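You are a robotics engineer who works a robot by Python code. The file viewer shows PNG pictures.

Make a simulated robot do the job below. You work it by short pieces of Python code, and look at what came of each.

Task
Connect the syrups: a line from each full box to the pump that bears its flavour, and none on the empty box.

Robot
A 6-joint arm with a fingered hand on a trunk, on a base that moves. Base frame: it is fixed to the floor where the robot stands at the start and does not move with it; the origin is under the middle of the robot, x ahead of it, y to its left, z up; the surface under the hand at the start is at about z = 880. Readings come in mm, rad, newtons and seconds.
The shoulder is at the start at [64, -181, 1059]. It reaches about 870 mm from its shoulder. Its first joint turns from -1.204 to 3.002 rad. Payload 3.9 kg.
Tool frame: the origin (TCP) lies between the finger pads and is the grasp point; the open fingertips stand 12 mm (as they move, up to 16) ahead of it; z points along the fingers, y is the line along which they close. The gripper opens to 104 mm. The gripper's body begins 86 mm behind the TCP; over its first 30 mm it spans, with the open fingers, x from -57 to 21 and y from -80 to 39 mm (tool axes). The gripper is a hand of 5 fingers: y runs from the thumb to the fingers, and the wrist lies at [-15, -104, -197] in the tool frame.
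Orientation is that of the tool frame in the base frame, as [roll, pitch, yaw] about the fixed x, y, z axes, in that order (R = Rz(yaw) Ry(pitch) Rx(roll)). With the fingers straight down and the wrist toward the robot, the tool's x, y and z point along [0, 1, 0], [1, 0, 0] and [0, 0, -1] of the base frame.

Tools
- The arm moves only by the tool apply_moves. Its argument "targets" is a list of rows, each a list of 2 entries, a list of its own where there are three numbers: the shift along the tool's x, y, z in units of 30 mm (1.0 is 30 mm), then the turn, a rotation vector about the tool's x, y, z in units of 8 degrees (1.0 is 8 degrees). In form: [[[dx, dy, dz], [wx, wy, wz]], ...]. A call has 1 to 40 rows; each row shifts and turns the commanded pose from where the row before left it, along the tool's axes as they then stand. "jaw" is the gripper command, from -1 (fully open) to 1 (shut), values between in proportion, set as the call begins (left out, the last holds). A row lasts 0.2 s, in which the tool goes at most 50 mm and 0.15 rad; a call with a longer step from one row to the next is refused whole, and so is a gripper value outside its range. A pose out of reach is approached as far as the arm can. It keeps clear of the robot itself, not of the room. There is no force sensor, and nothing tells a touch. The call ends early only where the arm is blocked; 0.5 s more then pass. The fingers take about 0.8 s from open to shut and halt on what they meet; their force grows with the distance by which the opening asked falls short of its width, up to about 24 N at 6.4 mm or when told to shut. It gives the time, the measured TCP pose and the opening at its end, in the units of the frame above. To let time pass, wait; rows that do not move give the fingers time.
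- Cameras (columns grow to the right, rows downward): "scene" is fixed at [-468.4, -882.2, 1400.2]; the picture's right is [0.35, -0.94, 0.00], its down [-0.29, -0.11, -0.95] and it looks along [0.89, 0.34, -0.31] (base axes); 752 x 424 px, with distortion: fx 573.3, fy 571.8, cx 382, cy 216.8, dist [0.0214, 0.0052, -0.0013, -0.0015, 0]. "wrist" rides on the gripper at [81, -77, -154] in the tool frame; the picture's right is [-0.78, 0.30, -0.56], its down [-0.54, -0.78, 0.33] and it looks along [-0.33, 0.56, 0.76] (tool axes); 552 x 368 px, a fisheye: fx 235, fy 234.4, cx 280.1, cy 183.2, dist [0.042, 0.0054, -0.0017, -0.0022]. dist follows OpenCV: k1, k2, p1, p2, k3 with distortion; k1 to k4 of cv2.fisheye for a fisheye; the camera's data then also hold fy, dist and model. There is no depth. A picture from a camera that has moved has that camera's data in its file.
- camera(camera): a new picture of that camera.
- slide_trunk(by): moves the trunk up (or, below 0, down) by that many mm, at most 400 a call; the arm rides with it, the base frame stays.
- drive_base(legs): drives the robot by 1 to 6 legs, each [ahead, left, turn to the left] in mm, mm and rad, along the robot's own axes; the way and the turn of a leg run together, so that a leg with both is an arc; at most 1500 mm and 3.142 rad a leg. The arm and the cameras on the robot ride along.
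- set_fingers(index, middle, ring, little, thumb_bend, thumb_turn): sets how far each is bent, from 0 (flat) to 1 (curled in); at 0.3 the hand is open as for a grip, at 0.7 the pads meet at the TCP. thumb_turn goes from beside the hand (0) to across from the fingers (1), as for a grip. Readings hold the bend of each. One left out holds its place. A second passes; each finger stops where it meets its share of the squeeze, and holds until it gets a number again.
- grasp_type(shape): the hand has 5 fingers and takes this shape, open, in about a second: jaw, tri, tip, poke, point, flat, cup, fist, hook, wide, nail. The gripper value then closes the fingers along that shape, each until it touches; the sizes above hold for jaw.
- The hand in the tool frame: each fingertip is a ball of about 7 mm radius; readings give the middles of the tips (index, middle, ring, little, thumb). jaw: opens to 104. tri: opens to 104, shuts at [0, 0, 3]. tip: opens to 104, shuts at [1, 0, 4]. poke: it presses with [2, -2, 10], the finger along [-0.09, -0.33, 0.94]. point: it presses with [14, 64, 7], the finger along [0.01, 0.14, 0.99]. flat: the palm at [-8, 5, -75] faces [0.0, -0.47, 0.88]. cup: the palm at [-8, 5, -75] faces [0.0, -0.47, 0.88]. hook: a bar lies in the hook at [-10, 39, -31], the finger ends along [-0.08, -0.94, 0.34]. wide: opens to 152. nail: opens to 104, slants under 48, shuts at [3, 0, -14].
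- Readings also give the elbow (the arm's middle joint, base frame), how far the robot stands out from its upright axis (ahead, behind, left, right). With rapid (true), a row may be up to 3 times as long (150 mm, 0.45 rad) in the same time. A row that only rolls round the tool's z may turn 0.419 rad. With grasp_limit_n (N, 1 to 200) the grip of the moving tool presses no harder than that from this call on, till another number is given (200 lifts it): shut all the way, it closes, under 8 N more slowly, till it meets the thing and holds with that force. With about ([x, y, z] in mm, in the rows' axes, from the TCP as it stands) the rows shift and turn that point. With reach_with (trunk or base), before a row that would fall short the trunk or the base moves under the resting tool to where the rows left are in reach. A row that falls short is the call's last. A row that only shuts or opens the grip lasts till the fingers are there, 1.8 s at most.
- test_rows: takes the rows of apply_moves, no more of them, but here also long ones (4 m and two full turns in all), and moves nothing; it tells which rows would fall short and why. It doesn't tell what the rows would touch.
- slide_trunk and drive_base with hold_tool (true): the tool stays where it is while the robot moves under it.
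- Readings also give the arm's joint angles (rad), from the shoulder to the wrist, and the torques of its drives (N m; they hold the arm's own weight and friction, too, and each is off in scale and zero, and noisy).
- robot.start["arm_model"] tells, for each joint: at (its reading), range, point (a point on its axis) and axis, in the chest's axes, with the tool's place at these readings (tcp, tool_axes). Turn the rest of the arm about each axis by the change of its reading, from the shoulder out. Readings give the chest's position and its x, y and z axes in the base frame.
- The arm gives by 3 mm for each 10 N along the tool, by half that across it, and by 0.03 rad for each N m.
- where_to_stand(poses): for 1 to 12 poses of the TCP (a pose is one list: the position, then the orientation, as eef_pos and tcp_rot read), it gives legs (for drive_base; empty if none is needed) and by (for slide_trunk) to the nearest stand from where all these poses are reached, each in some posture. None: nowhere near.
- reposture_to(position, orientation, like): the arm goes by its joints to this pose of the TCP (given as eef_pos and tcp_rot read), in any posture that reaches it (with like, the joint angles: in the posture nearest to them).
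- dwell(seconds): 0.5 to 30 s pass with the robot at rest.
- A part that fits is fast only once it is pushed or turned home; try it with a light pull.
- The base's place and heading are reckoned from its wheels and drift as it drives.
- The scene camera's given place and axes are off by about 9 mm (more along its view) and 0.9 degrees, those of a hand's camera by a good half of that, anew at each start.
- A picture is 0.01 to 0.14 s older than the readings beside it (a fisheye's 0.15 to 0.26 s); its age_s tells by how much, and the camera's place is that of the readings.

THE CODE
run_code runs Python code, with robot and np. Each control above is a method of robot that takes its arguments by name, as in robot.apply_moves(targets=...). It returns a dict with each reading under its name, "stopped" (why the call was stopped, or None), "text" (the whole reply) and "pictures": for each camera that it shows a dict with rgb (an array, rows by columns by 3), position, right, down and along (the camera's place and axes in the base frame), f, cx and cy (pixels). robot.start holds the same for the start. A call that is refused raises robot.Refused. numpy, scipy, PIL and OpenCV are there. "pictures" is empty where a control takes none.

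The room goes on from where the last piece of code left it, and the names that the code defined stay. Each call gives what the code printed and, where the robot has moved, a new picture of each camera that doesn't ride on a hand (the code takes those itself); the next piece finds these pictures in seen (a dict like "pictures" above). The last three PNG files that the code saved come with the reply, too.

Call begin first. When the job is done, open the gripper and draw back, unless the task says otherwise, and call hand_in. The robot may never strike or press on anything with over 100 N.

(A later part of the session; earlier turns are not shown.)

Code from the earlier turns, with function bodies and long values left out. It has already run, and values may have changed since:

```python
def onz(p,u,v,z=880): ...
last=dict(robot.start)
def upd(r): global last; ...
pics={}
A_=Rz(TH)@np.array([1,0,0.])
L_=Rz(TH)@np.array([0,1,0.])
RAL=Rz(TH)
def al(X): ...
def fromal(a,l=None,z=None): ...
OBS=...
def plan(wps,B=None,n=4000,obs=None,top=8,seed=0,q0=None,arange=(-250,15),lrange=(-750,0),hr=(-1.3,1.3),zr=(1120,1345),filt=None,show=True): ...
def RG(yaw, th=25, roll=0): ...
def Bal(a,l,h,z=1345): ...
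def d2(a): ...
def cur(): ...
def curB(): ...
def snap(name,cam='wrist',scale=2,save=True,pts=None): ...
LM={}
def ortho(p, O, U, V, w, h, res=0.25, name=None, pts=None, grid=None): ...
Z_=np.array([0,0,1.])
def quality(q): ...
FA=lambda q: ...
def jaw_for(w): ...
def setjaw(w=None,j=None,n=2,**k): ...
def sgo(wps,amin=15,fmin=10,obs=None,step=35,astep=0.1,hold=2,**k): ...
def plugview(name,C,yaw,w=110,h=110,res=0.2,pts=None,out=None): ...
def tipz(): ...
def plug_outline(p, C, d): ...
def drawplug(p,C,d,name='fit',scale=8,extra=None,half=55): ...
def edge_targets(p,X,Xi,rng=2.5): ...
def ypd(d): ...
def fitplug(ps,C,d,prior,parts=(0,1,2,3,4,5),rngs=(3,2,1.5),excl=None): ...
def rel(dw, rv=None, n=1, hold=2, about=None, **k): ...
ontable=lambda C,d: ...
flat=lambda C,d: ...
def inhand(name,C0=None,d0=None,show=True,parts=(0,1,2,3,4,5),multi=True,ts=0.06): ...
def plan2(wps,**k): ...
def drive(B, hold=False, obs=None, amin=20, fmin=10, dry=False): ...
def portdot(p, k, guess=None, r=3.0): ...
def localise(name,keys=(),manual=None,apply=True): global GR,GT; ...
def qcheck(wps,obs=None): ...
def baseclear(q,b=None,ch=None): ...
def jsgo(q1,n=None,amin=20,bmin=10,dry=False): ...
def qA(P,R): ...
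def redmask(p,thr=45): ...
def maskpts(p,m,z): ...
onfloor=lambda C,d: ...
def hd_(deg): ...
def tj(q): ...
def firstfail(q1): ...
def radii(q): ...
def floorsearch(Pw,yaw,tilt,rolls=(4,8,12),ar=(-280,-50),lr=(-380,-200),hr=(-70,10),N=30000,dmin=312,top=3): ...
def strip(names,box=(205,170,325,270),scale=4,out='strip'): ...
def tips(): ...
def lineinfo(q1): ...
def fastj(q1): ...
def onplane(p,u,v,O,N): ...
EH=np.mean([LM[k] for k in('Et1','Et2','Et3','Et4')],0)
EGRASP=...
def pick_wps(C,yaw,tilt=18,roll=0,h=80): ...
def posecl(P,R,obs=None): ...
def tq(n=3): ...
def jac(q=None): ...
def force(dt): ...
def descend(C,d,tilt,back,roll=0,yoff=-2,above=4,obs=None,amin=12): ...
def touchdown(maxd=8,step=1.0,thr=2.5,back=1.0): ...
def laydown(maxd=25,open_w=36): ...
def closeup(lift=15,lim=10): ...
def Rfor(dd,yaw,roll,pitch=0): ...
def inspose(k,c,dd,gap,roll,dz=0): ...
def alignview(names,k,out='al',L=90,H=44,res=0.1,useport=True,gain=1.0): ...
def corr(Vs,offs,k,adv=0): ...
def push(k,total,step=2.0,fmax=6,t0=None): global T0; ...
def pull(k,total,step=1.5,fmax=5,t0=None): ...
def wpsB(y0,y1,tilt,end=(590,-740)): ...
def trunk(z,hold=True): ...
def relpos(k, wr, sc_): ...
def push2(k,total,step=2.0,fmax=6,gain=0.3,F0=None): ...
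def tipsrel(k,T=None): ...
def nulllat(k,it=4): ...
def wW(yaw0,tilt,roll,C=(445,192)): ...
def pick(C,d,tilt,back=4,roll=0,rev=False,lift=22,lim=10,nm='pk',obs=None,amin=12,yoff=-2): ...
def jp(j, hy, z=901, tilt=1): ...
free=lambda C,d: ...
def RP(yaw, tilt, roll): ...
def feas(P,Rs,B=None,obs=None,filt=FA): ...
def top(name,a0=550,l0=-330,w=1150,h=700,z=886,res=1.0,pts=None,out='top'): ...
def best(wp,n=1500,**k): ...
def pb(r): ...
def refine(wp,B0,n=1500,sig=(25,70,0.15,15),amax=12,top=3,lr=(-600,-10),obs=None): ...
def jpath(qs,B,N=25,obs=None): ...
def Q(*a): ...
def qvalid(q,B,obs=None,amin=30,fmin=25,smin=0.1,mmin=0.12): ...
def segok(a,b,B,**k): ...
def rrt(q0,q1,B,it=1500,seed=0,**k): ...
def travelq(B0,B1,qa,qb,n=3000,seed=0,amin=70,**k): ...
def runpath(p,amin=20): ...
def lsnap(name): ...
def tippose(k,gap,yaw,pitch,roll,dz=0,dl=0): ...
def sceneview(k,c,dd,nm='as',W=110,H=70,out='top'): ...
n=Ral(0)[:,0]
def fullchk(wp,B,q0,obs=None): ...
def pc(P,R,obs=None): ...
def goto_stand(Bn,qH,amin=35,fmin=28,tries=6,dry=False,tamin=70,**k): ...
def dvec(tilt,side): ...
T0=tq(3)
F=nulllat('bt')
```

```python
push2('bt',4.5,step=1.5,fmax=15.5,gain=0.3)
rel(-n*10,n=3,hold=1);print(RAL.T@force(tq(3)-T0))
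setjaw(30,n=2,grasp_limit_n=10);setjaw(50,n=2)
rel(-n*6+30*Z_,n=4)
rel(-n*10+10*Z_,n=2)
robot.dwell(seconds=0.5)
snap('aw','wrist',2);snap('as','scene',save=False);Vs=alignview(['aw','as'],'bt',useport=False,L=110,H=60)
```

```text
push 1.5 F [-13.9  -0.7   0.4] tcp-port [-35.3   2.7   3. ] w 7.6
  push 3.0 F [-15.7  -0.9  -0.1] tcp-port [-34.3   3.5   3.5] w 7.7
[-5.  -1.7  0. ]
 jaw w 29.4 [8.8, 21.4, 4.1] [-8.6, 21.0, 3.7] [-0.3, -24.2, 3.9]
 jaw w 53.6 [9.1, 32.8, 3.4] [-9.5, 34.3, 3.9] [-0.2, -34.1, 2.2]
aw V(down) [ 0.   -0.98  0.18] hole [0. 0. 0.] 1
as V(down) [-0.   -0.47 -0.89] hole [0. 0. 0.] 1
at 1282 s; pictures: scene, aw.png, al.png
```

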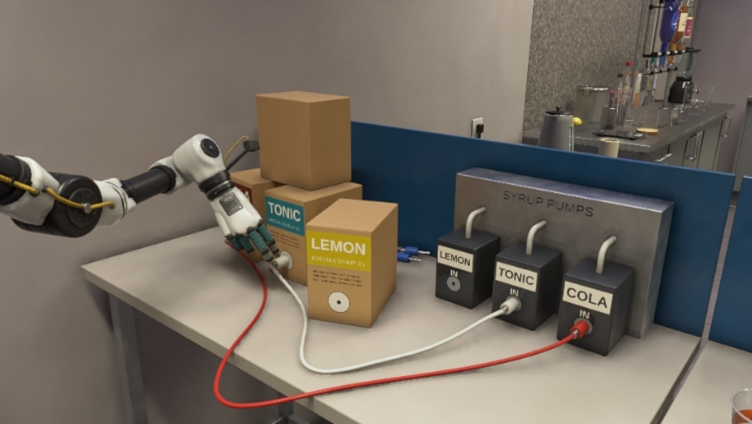

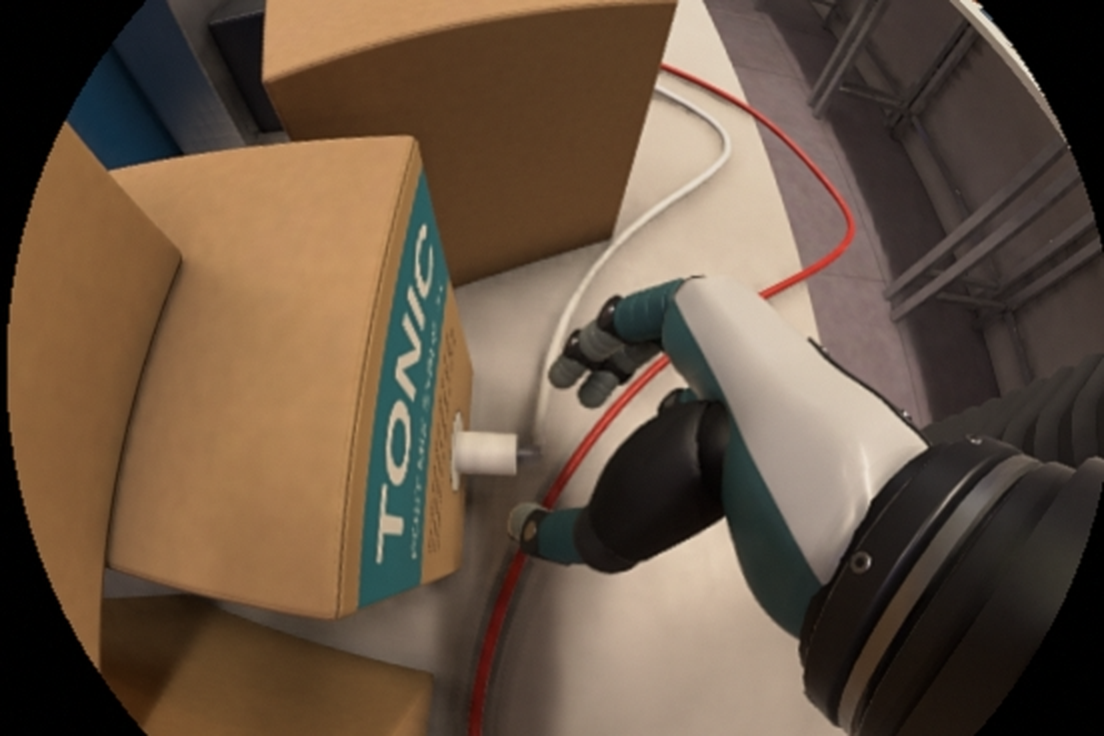

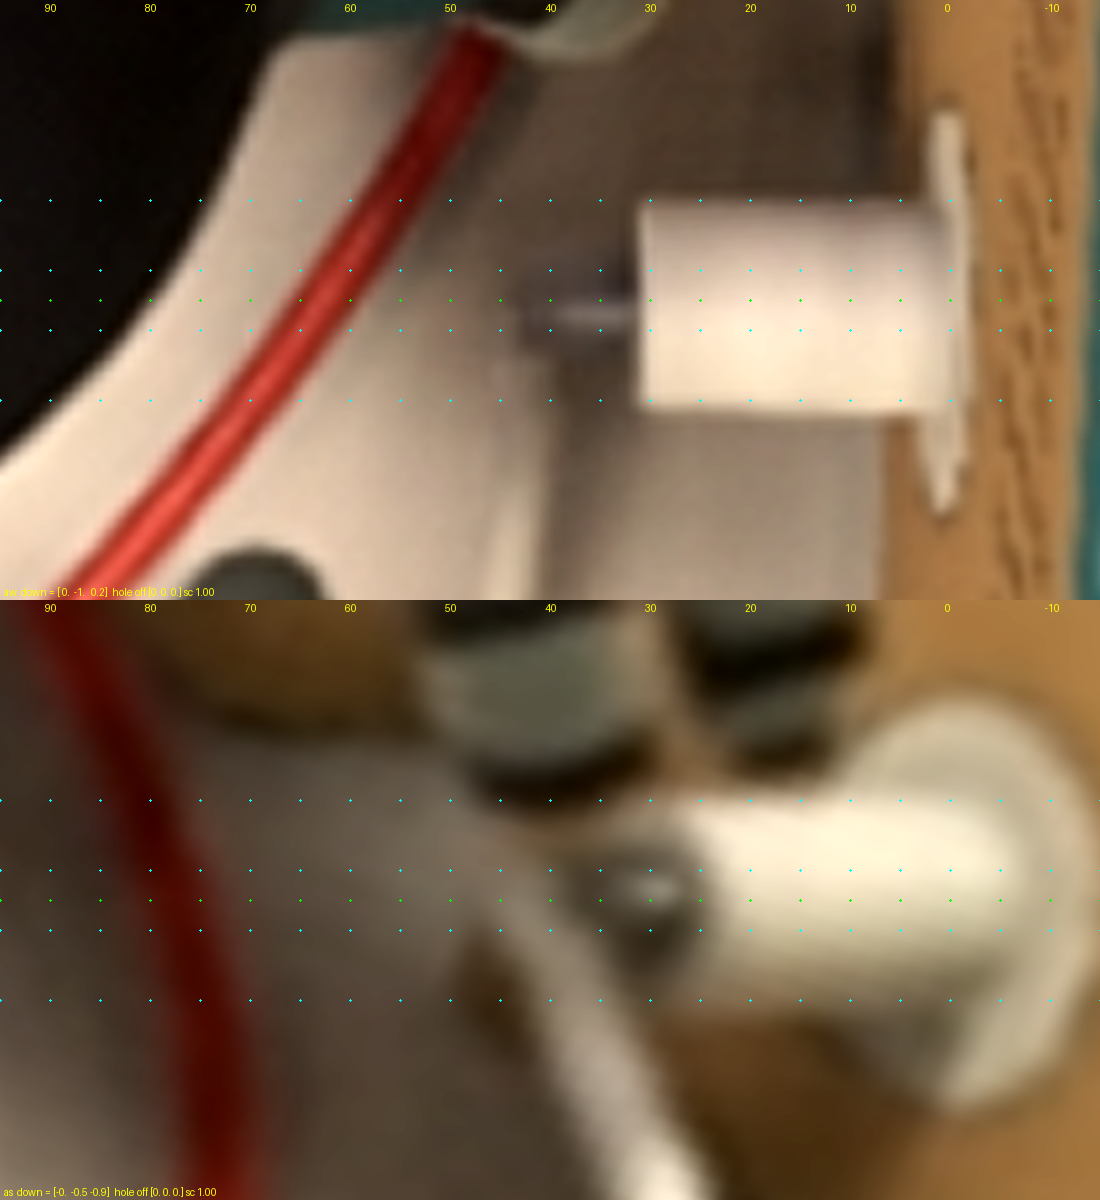

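```python
P,R=cur()
ok=sgo([(fromal(490,-80,1020),R),(fromal(470,0,1120),RG(20,30,0))],step=20,astep=0.07)
robot.dwell(seconds=0.5)
lsnap('w15')
HB=np.array([fromal(485.7+i*61,54.8+j*86,883) for i in (-1,1) for j in (-1,1)])
top('w15',a0=500,l0=20,w=420,h=340,res=0.4,z=886,pts=HB);
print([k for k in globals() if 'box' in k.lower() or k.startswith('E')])
```

```text
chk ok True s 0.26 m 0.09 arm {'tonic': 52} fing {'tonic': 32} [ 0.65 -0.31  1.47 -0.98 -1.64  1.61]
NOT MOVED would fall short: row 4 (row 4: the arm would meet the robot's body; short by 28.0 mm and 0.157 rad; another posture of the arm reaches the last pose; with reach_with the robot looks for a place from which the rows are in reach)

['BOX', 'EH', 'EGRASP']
at 1283 s; pictures: scene, w15.png, top.png
```

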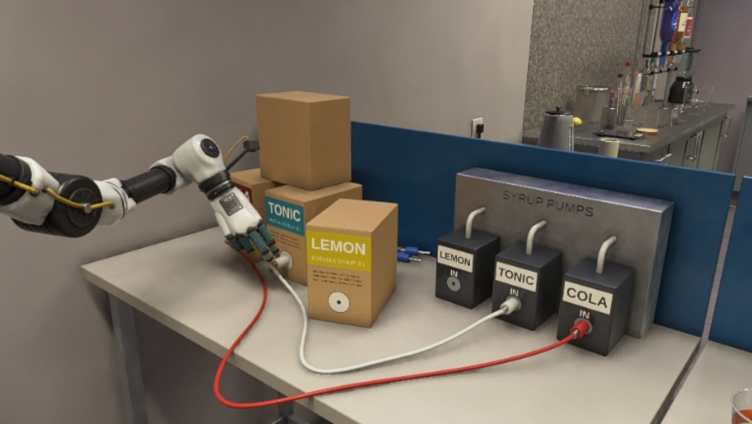

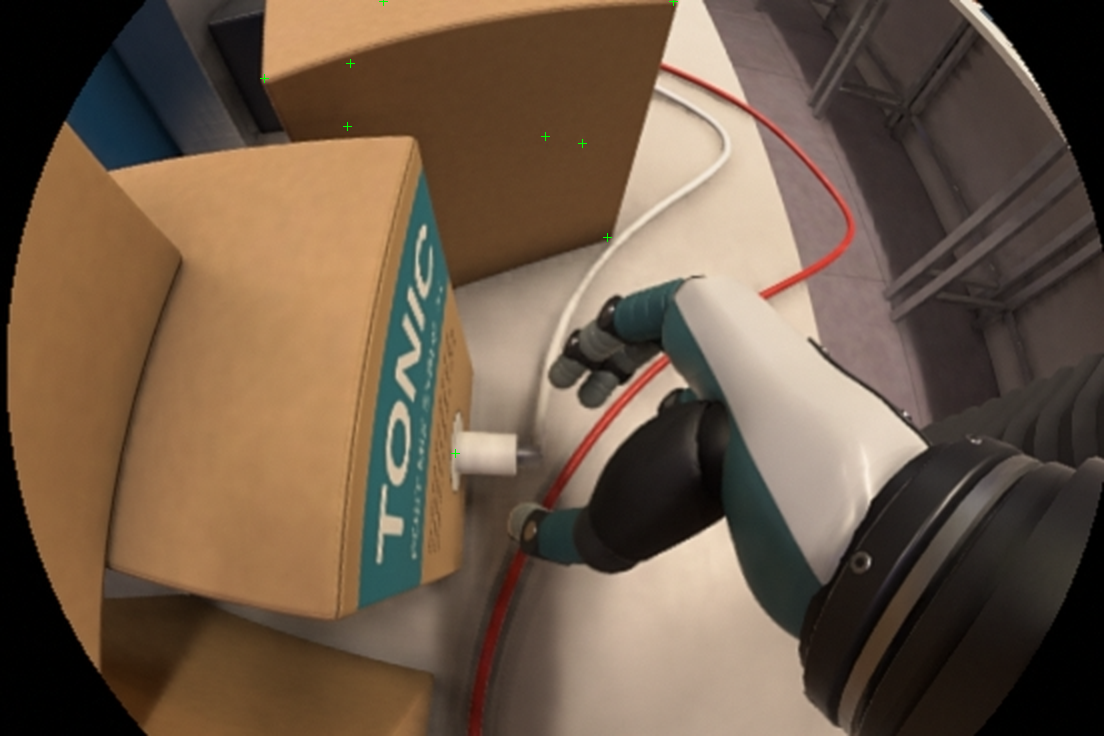

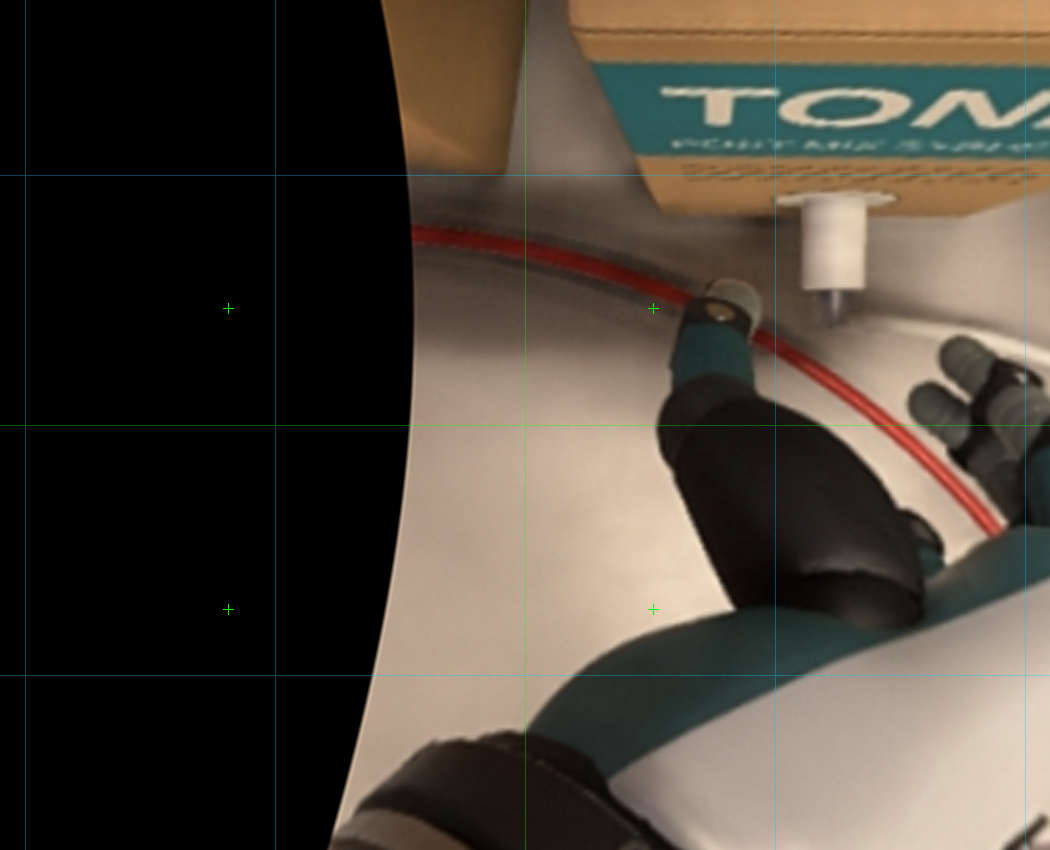

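```python
print(EH,EGRASP)
RB=RG(90,0,-1)
NOE={k:v for k,v in OBS.items() if k!='empty'}
wpk=[(fromal(715,-36,1310),RB),(fromal(715,-36,1248),RB),(fromal(715,-36,1275),RB)]
wpl=[(fromal(471,53,1275),RB),(fromal(471,53,1056),RB),(fromal(471,53,1130),RB)]
print('both');r=plan2(wpk+wpl,arange=(-290,12),lrange=(-500,-10),n=6000,obs=NOE)
print('pick');r=plan2(wpk,arange=(-290,12),lrange=(-500,-10),n=4000,obs=NOE)
print('place');r=plan2(wpl,arange=(-290,12),lrange=(-500,-10),n=4000,obs=NOE)
```

```text
[ 477.1 -106.3 1072.5] {'P': array([ 665.3, -266.7, 1248.8]), 'R': array([[ 0.3,  0.9,  0. ],
       [ 0.9, -0.3, -0. ],
       [ 0. ,  0. , -1. ]]), 'B': array([ -58.7, -155.2,    0.3, 1345.4]), 'q': None}
both
none
pick
a,l [-51.2 -68.3] h 0.20 z 1345 | sc 1.36 s 0.23 m 0.40 cl 224 [ 1.43  0.14  0.8  -0.22 -1.61  0.32] [ 1.33  0.15  0.88 -0.21 -1.6   0.33]
a,l [-67.  -34.8] h 0.24 z 1345 | sc 1.36 s 0.23 m 0.40 cl 223 [ 1.42  0.25  0.82 -0.16 -1.61  0.28] [ 1.32  0.26  0.9  -0.14 -1.6   0.29]
a,l [ -34.4 -237.8] h 0.50 z 1344 | sc 1.29 s 0.22 m 0.37 cl 194 [ 1.44  0.2   0.75 -0.35 -1.63  0.52] [ 1.34  0.2   0.83 -0.33 -1.62  0.53]
place
a,l [-278.6  -34.3] h 0.19 z 1333 | sc 1.42 s 0.24 m 0.42 cl 239 [ 1.39  0.03  0.79 -0.29 -1.58  0.4 ] [ 1.08  0.03  0.93 -0.29 -1.42  0.46]
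a,l [-290.   -20.8] h 0.20 z 1338 | sc 1.38 s 0.23 m 0.45 cl 239 [ 1.39  0.07  0.77 -0.26 -1.56  0.39] [ 1.09  0.08  0.91 -0.25 -1.4   0.45]
a,l [-249.2 -176.4] h 0.40 z 1345 | sc 1.36 s 0.23 m 0.41 cl 239 [ 1.38  0.02  0.74 -0.41 -1.59  0.59] [ 1.09  0.02  0.86 -0.41 -1.43  0.67]
at 1283 s; pictures: none, as the robot has not moved
```

```python
Bn=Bal(-40,-110,0.22)
r=plan([(fromal(715,-36,1330),RB)]+wpk,B=Bn,n=200,filt=FA,top=1,obs=NOE);qH=r[0][1]
plan(wpl,B=Bal(-284,-21,0.22),n=200,filt=FA,top=1,obs=NOE)
print(qvalid(qH,Bn))
ok=goto_stand(Bn,qH)
lsnap('w16');
```

```text
a,l [ -40. -110.] h 0.22 z 1345 | sc 1.27 s 0.21 m 0.39 cl 222 [ 1.49  0.08  0.73 -0.27 -1.62  0.37] [ 1.34  0.09  0.87 -0.26 -1.6   0.38]
a,l [-284.  -21.] h 0.22 z 1345 | sc 1.41 s 0.26 m 0.41 cl 239 [ 1.34  0.09  0.87 -0.26 -1.6   0.38] [ 1.04  0.09  0.98 -0.25 -1.42  0.45]
[ True]
561 travel poses
rrt failed
[ 1.4  0.   0.   1.1 -0.4 -1.6  0.8]
 seg {'tonic': 39, 'lemon': 41, 'empty': 61} f {'tonic': 36, 'lemon': 36} s 0.26 m 0.33 det -1.46 -1.4 end [ 513. -162.  963.] zmin 963.0
 seg {'tonic': 39, 'lemon': 38, 'empty': 61} f {'tonic': 34, 'lemon': 31} s 0.29 m 0.33 det -1.61 -1.46 end [ 548. -160. 1086.] zmin 963.0
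 seg {'tonic': 69, 'lemon': 69, 'empty': 59} f {'tonic': 34, 'lemon': 38, 'empty': 34} s 0.35 m 0.42 det -1.61 -1.54 end [ 607. -124. 1364.] zmin 1086.0
 seg {} f {} s 0.34 m 0.37 det -1.54 -1.54 end [ 594.  -55. 1376.] zmin 1364.0
 seg {} f {'empty': 55} s 0.21 m 0.37 det -1.54 -1.2 end [ 715.  -36. 1330.] zmin 1330.0
 jchk {'tonic': 36, 'lemon': 39, 'empty': 58} s 0.26 m 0.33 det -1.46 -1.4 tcp end [ 515.3 -162.9  961.1] zmin 961.0
 at [ 516.6 -164.7  959.3] [0.745, 0.086, 0.0, 0.894, -0.586, -1.681, 1.937] None []
 jchk {'tonic': 38, 'lemon': 35, 'empty': 59} s 0.29 m 0.33 det -1.61 -1.46 tcp end [ 551.  -162.2 1084. ] zmin 962.0
 at [ 552.8 -162.7 1081.8] [0.752, 0.051, 0.0, 1.107, -0.888, -1.592, 1.686] None []
 jchk {'tonic': 66, 'lemon': 67, 'empty': 56} s 0.35 m 0.42 det -1.62 -1.54 tcp end [ 611.  -126.4 1362. ] zmin 1084.0
 at [ 612.1 -129.7 1358.3] [1.295, 0.113, 0.0, 1.086, -0.559, -1.59, 0.925] None []
 jchk {} s 0.34 m 0.37 det -1.54 -1.54 tcp end [ 599.2  -58.3 1373.4] zmin 1362.0
 at [ 601.9  -59.5 1371.1] [1.368, 0.04, 0.0, 1.042, -0.443, -1.635, 0.846] None []
 drive chk s 0.34 m 0.37 {} {} tcp end [ 709.5  -31.2 1375.4] [ 1.37  0.04  1.04 -0.44 -1.64  0.85]
 base [ -36.1 -118.2] 0.217 tcp [ 718.5  -34.4 1372.2] stop None w 52.8
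at 1293 s; pictures: scene, w16.png
```

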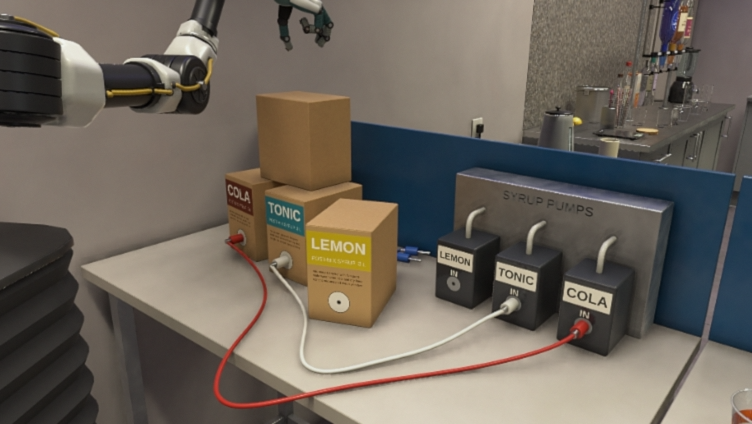

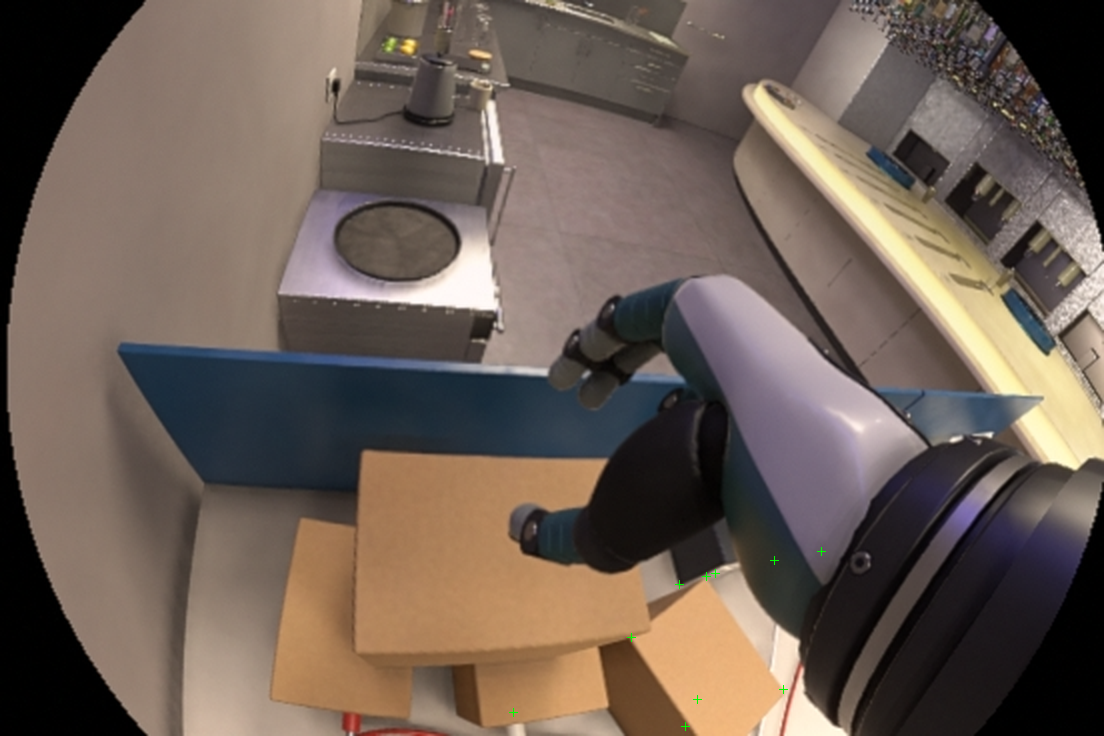

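```python
localise('w16',manual={'Ltbr':(703,579),'Ltfr':(780,692),'Ttfl':(480,726),'Ttfr':(608,706),'PLbl':(676,585)})
p=pics['w16']
for uv in [(362,451),(354,652),(650,630),(600,460)]: print(al(onz(p,*d2(uv),1262.5)))
r=upd(robot.grasp_type(shape='wide'));print(last['grip_width'],last['fingertips'])
ok=sgo([(fromal(715,-36,1310),RB)],step=20,astep=0.07)
robot.dwell(seconds=0.5);snap('w17','wrist',2);snap('s17','scene',save=False)
ortho('w17',fromal(712,-33,1262.5),-L_,-A_,300,240,res=0.3,name='top',grid=20);
```

```text
localise base shift [ 0.3 -6.   0.3] yaw 0.25 tcp shift [-0.  -2.7  0.3] res px [[0.5, -0.7], [0.4, -0.2], [0.2, 0.4], [-1.4, 0.3], [0.9, -0.1]]
[ 767.6   51.7 1262.5]
[ 646.3   54.2 1262.5]
[ 642.6 -118.7 1262.5]
[ 763.7 -109.9 1262.5]
148.6 [[6.1, 82.4, -14.0], [-10.8, 78.7, -10.8], [-28.0, 77.4, -13.0], [-46.4, 70.6, -29.0], [-1.4, -81.8, -13.1]]
 chk ok True s 0.25 m 0.36 arm {} fing {} [ 1.41  0.07  0.85 -0.29 -1.65  0.38]
 at [ 714.9  -37.  1309.6] err [-0.1 -1.  -0.4] rot err deg [ 0.3 -0.2 -0.1] w 151.6
at 1297 s; pictures: scene, w17.png, top.png
```

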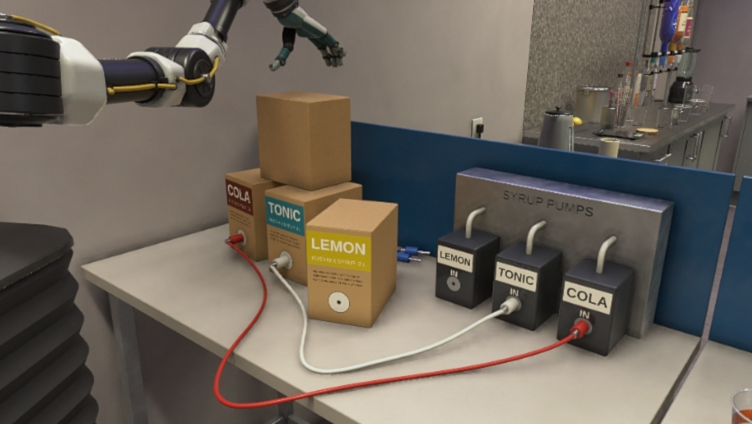

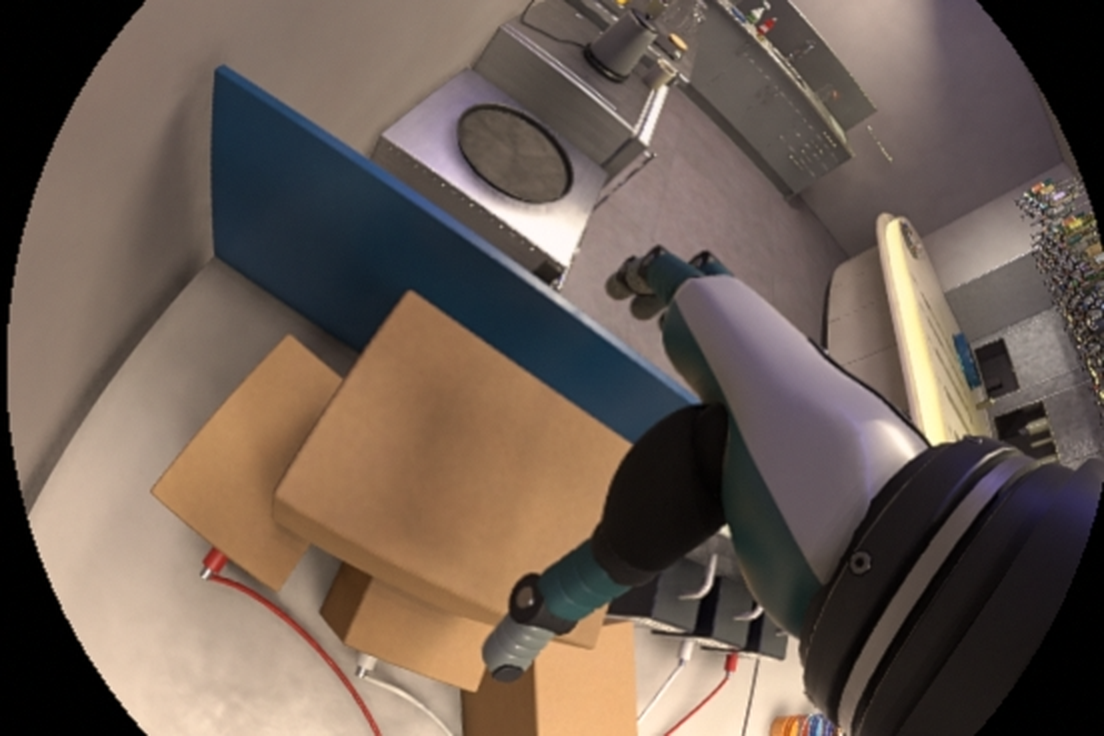

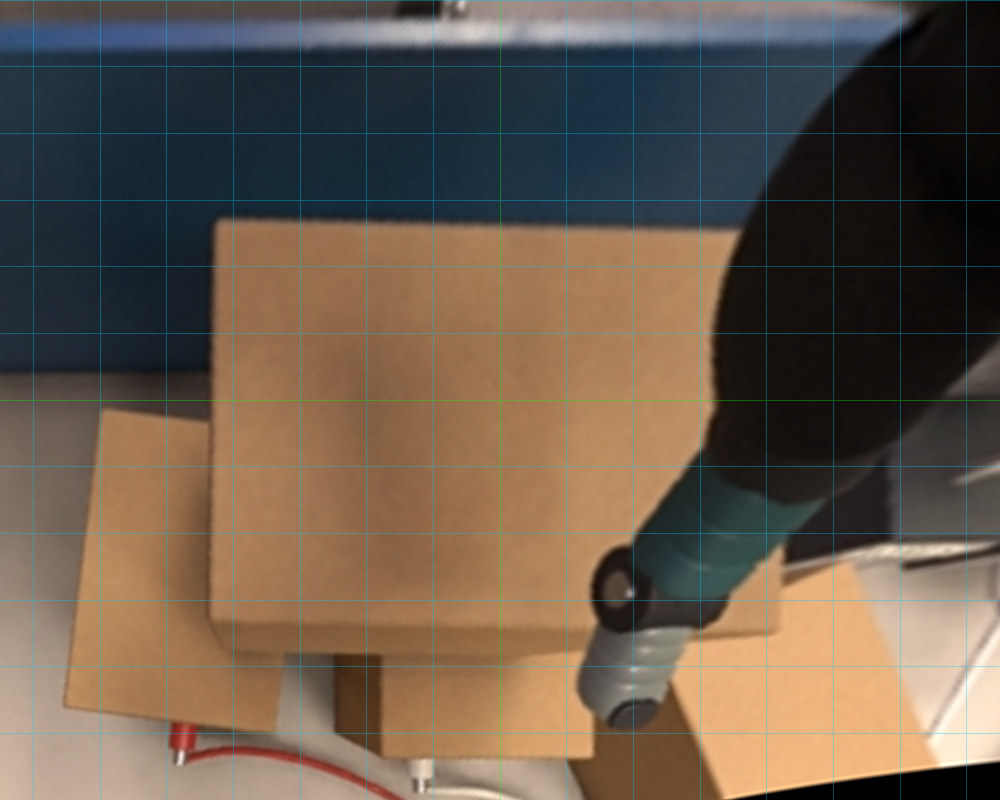

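```python
RB=RG(88.7,0,-1)
ok=sgo([(fromal(706,-30,1285),RB)],step=12,astep=0.05,obs=NOE)
T0=tq(3)
for i in range(5):
    rel([0,0,-8],hold=1);F=force(tq(2)-T0);print(al(cur()[0]),F.round(1))
    if F[2]>3:break
snap('w18','wrist',2);print(last['fingertips'])
```

```text
chk ok True s 0.26 m 0.34 arm {} fing {} [ 1.33  0.05  0.93 -0.31 -1.66  0.42]
 at [ 705.3  -28.8 1284. ] err [-0.7  1.2 -1. ] rot err deg [-0.3  0.2 -0. ] w 151.6
[ 703.7  -28.6 1275.1] [ 0.1 -0.1 -0.1]
[ 703.6  -29.6 1268.8] [ 0.3  0.  -0.3]
[ 704.7  -29.5 1262.1] [ 0.2 -0.  -0.1]
[ 704.3  -30.1 1251.8] [ 0.2 -0.1 -0.2]
[ 704.9  -29.2 1244.9] [-0.1  0.1  0.1]
[[6.1, 82.4, -14.0], [-10.7, 83.1, -12.7], [-27.9, 84.8, -16.3], [-45.6, 76.9, -38.2], [0.2, -83.3, -15.1]]
at 1306 s; pictures: scene, w18.png
```

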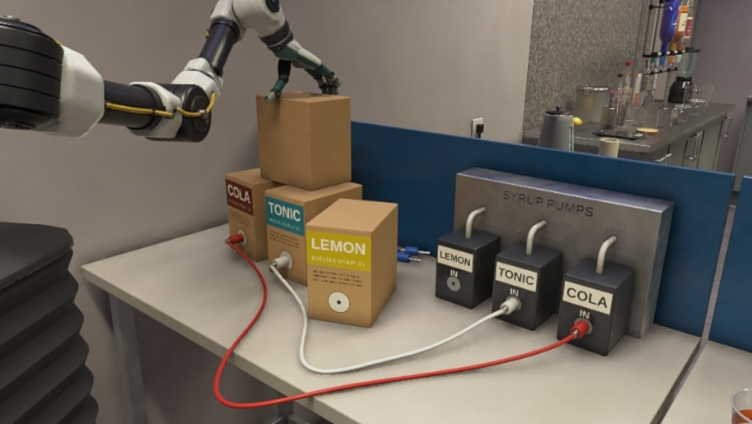

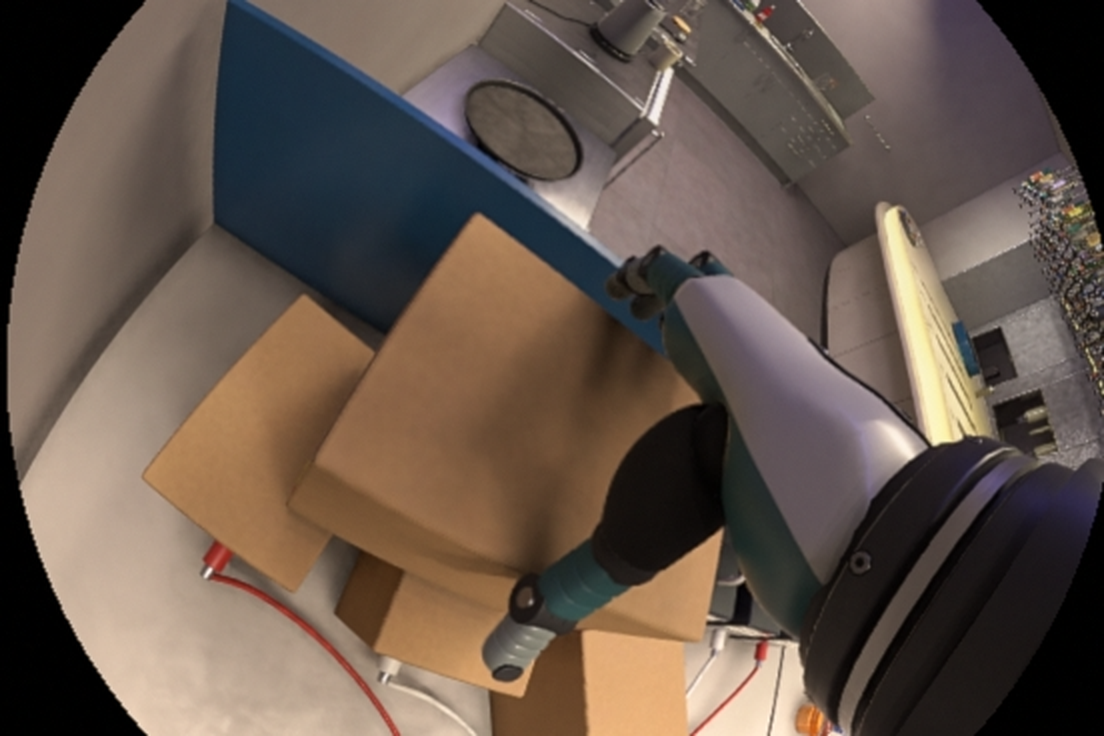

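```python
rel([0,0,-2],hold=1)
upd(robot.apply_moves(targets=[[[0,0,0],[0,0,0]]]*3,jaw=-0.72,grasp_limit_n=16));print(last['grip_width'])
upd(robot.apply_moves(targets=[[[0,0,0],[0,0,0]]]*5,jaw=0.5,grasp_limit_n=16));print(last['grip_width'],last['fingertips'])
print(force(tq(3)-T0));zg=cur()[0][2]
rel([0,0,28],n=5);print(force(tq(3)-T0),last['grip_width'],last['fingertips'],zg)
s=snap('s18','scene',2)
```

```text
129.2
121.0 [[6.0, 67.5, -3.1], [-11.0, 65.9, 0.1], [-27.9, 66.6, -3.4], [-43.5, 61.3, -22.1], [1.4, -65.5, -2.1]]
[-1.   0.4  1.7]
[ 0.5  0.1 -2.4] 121.2 [[5.4, 66.6, -3.7], [-11.2, 65.4, -0.2], [-27.4, 66.4, -3.5], [-43.5, 61.3, -22.1], [0.3, -66.2, -2.0]] 1243.4999999999998
at 1314 s; pictures: scene, s18.png
```

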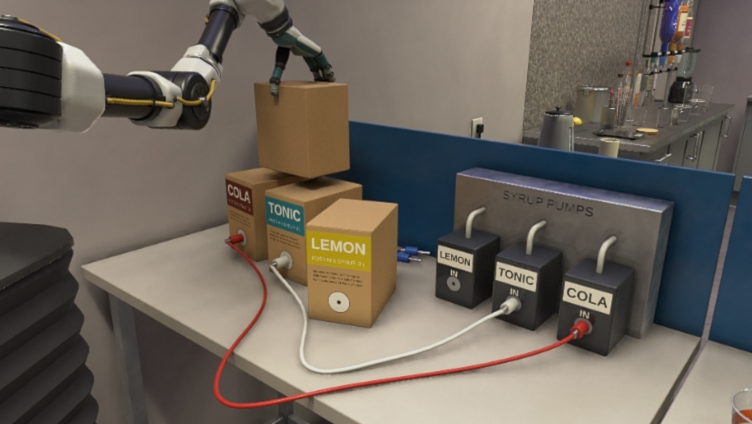

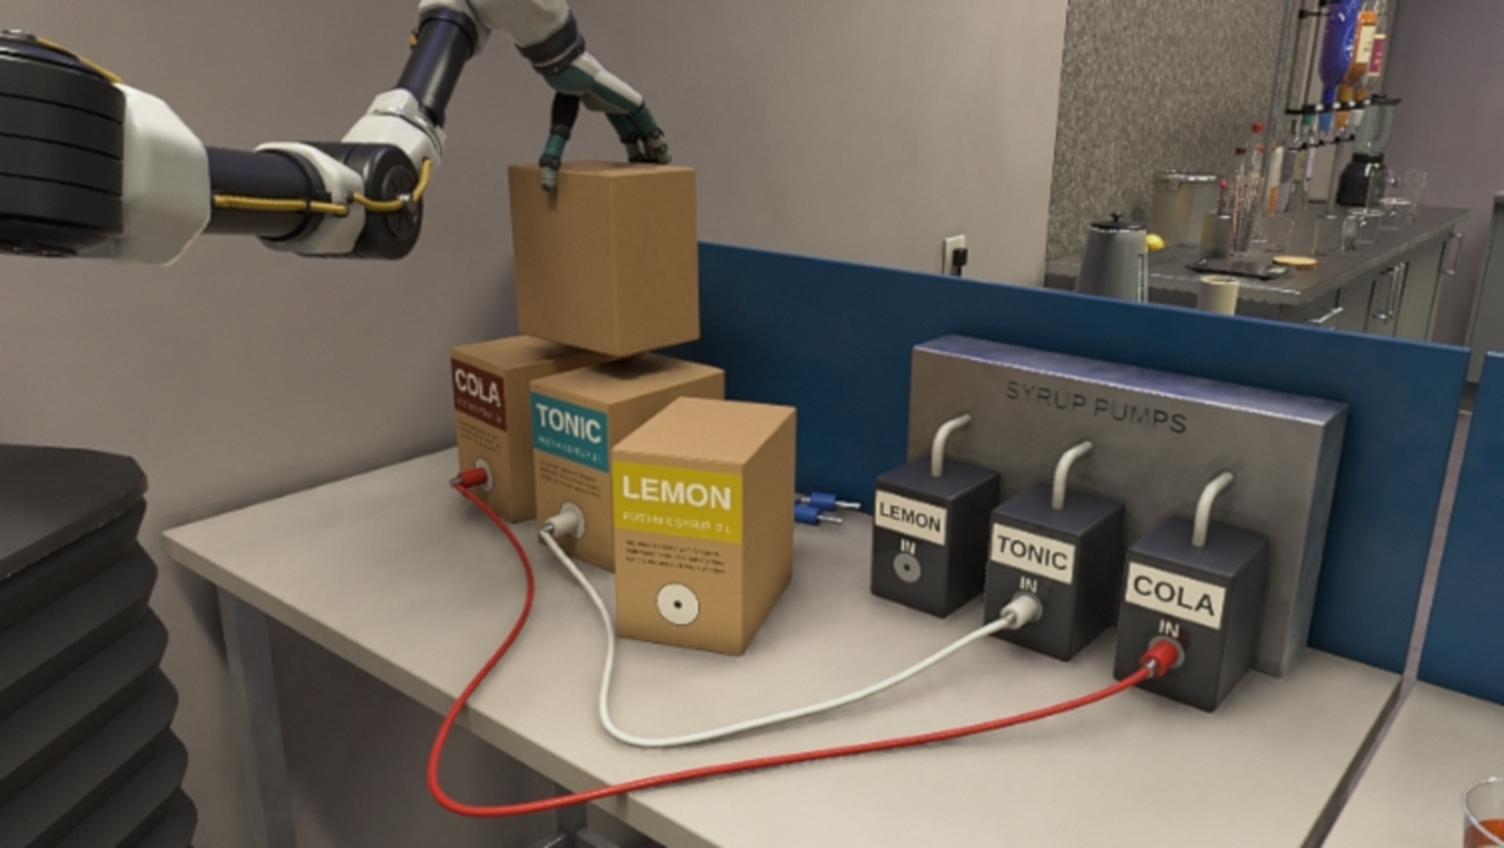

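```python
b=al([*curB()[:2],0]);P=al(cur()[0]);print(b,P)
ok=drive(Bal(b[0]+469-P[0],b[1]+57-P[1],curB()[2]),obs=NOE)
robot.dwell(seconds=0.5)
lsnap('w19');s=snap('s19','scene',2,pts=np.array([fromal(469+i*61,55+j*86,z) for i in (-1,1) for j in (-1,1) for z in (883,1100)]))
```

```text
[ -35.8 -124.2    0. ] [ 705.4  -29.6 1270.6]
 drive chk s 0.30 m 0.35 {} {} tcp end [ 463.8   49.5 1276.7] [ 1.29  0.04  0.96 -0.32 -1.66  0.41]
 base [-273.6  -34.7] 0.225 tcp [ 465.8   56.7 1271.1] stop None w 121.4
at 1317 s; pictures: scene, w19.png, s19.png
```

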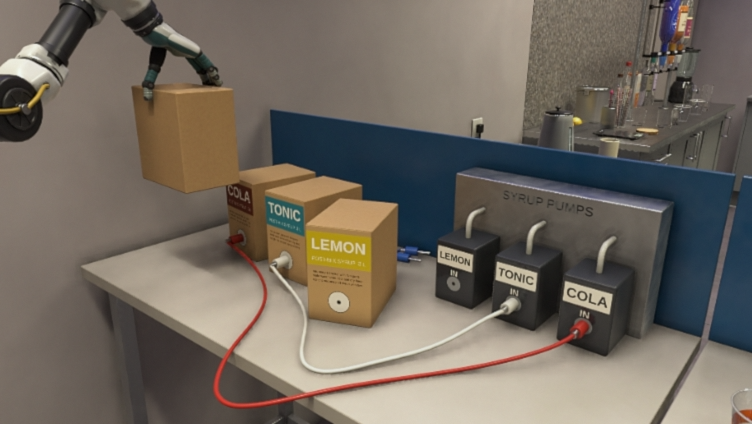

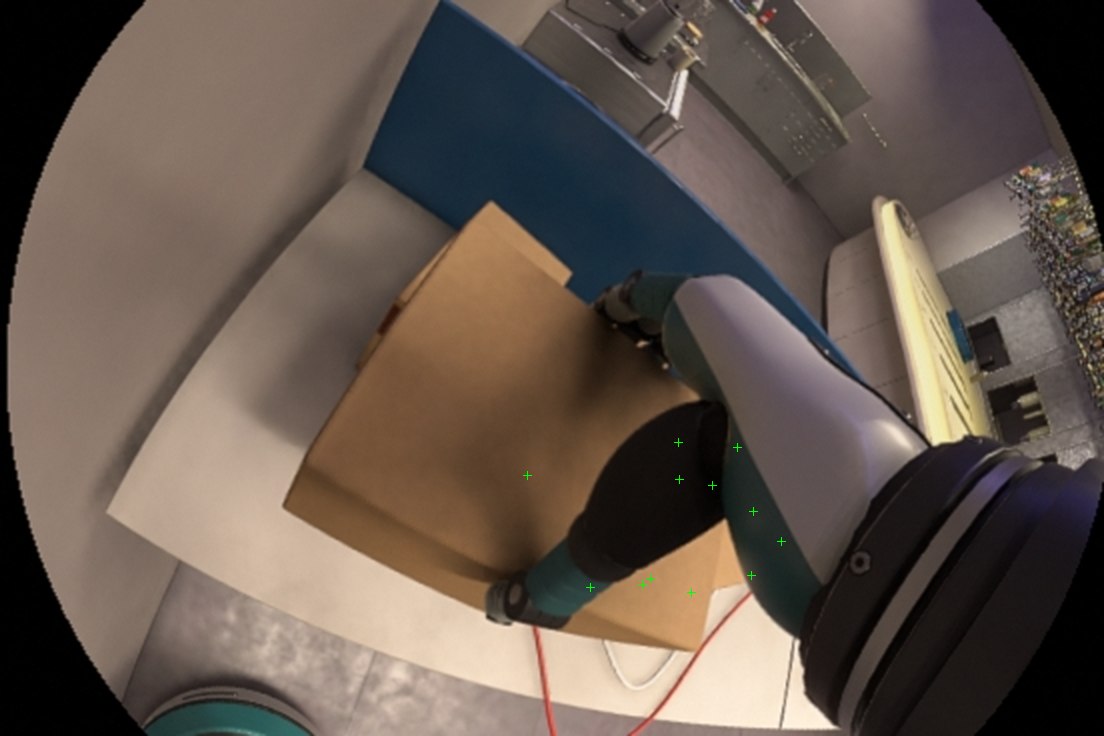

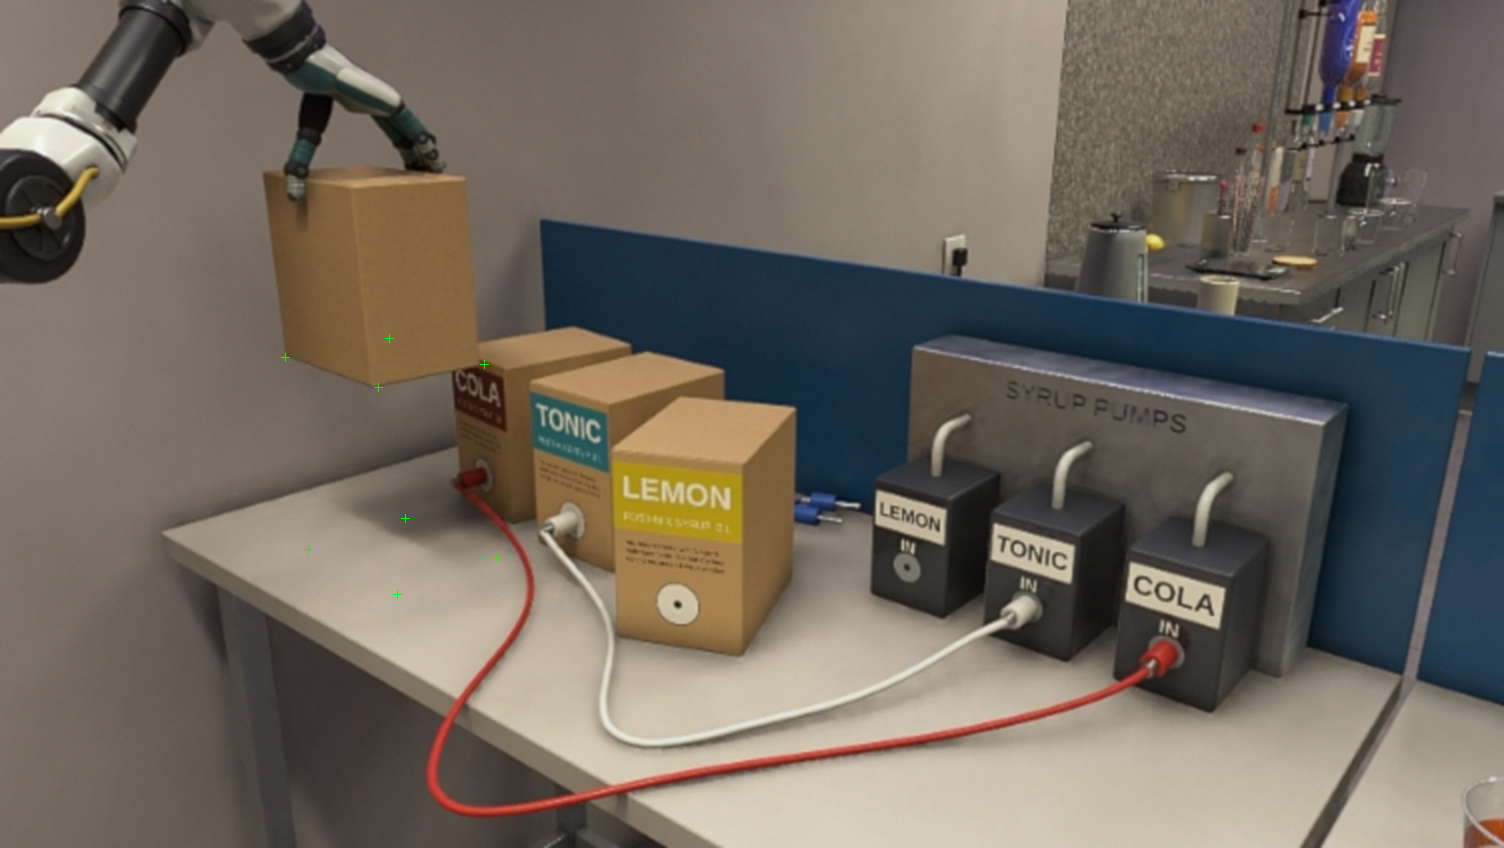

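```python
P,R=cur()
ok=sgo([(P+4*A_+[0,0,-60],RG(90,0,-1)),(np.r_[(P+4*A_)[:2],1064],RG(90,0,-1))],step=14,astep=0.05,obs=NOE)
T0=tq(3)
for i in range(10):
    rel([0,0,-2],hold=1);F=force(tq(2)-T0);print(al(cur()[0]),F.round(1))
    if F[2]>3.2:break
s=snap('s20','scene',2)
```

```text
chk ok True s 0.30 m 0.35 arm {} fing {} [ 0.92  0.06  0.99 -0.29 -1.32  0.51]
 at [ 470.3   56.1 1063.7] err [ 0.4 -0.5 -0.3] rot err deg [0.1 0.1 0. ] w 119.5
[ 471.5   55.8 1061.3] [-0.1  0.   0.1]
[ 469.9   56.2 1058.8] [-0.1  0.1  0. ]
[ 469.1   55.1 1057.1] [-0.1 -0.   0.3]
[ 469.5   56.  1055.8] [-0.  -0.1  0. ]
[ 470.2   56.4 1054.6] [-0.2 -0.6  1.6]
[ 470.8   56.7 1052.9] [-2.  -0.4  5.9]
at 1329 s; pictures: scene, s20.png
```

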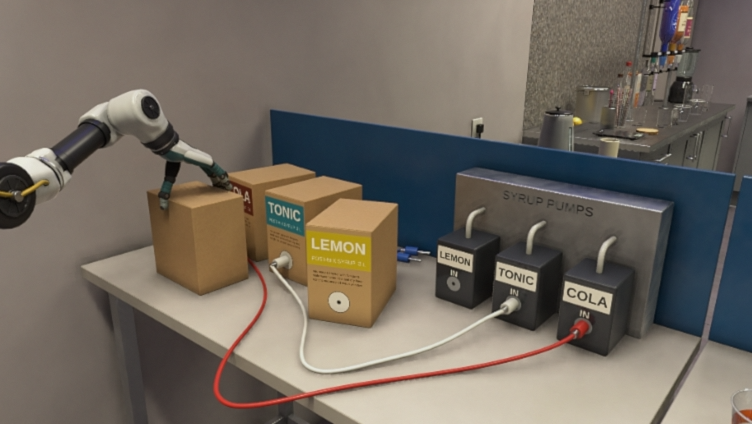

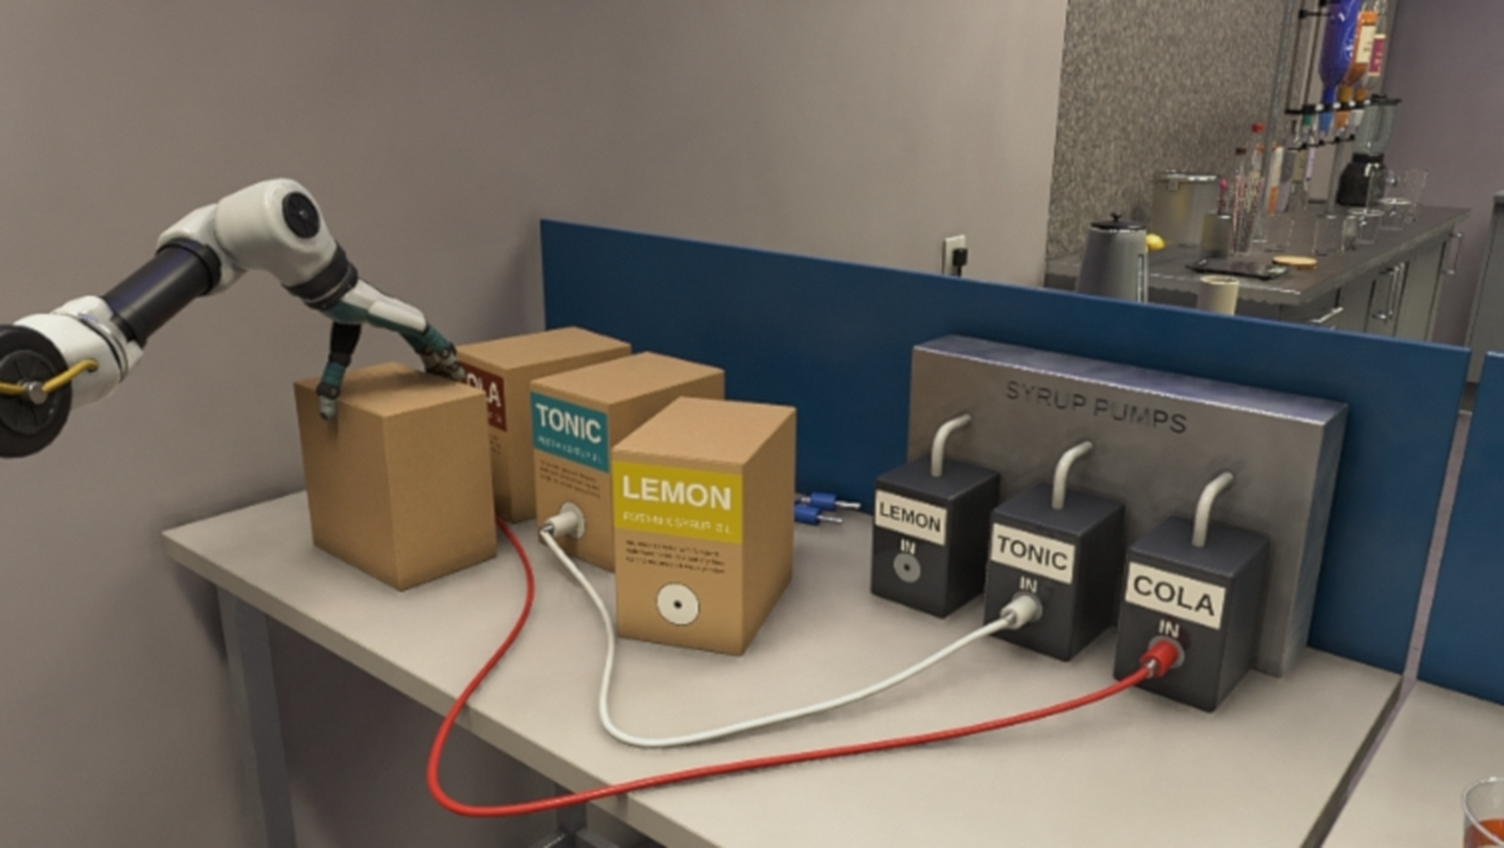

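```python
rel([0,0,1],hold=1)
upd(robot.apply_moves(targets=[[[0,0,0],[0,0,0]]]*3,jaw=-0.72));upd(robot.apply_moves(targets=[[[0,0,0],[0,0,0]]]*3,jaw=-1));print(last['grip_width'])
rel([0,0,110],n=7)
robot.dwell(seconds=0.5)
s=snap('s21','scene',save=False);snap('w21','wrist',2)
ortho('s21',fromal(480,55,1072.5),-L_,-A_,300,240,res=0.4,name='top',grid=20,pts=np.array([LM[k] for k in ('Et1','Et2','Et3','Et4')]));
```

```text
151.7
at 1335 s; pictures: scene, w21.png, top.png
```

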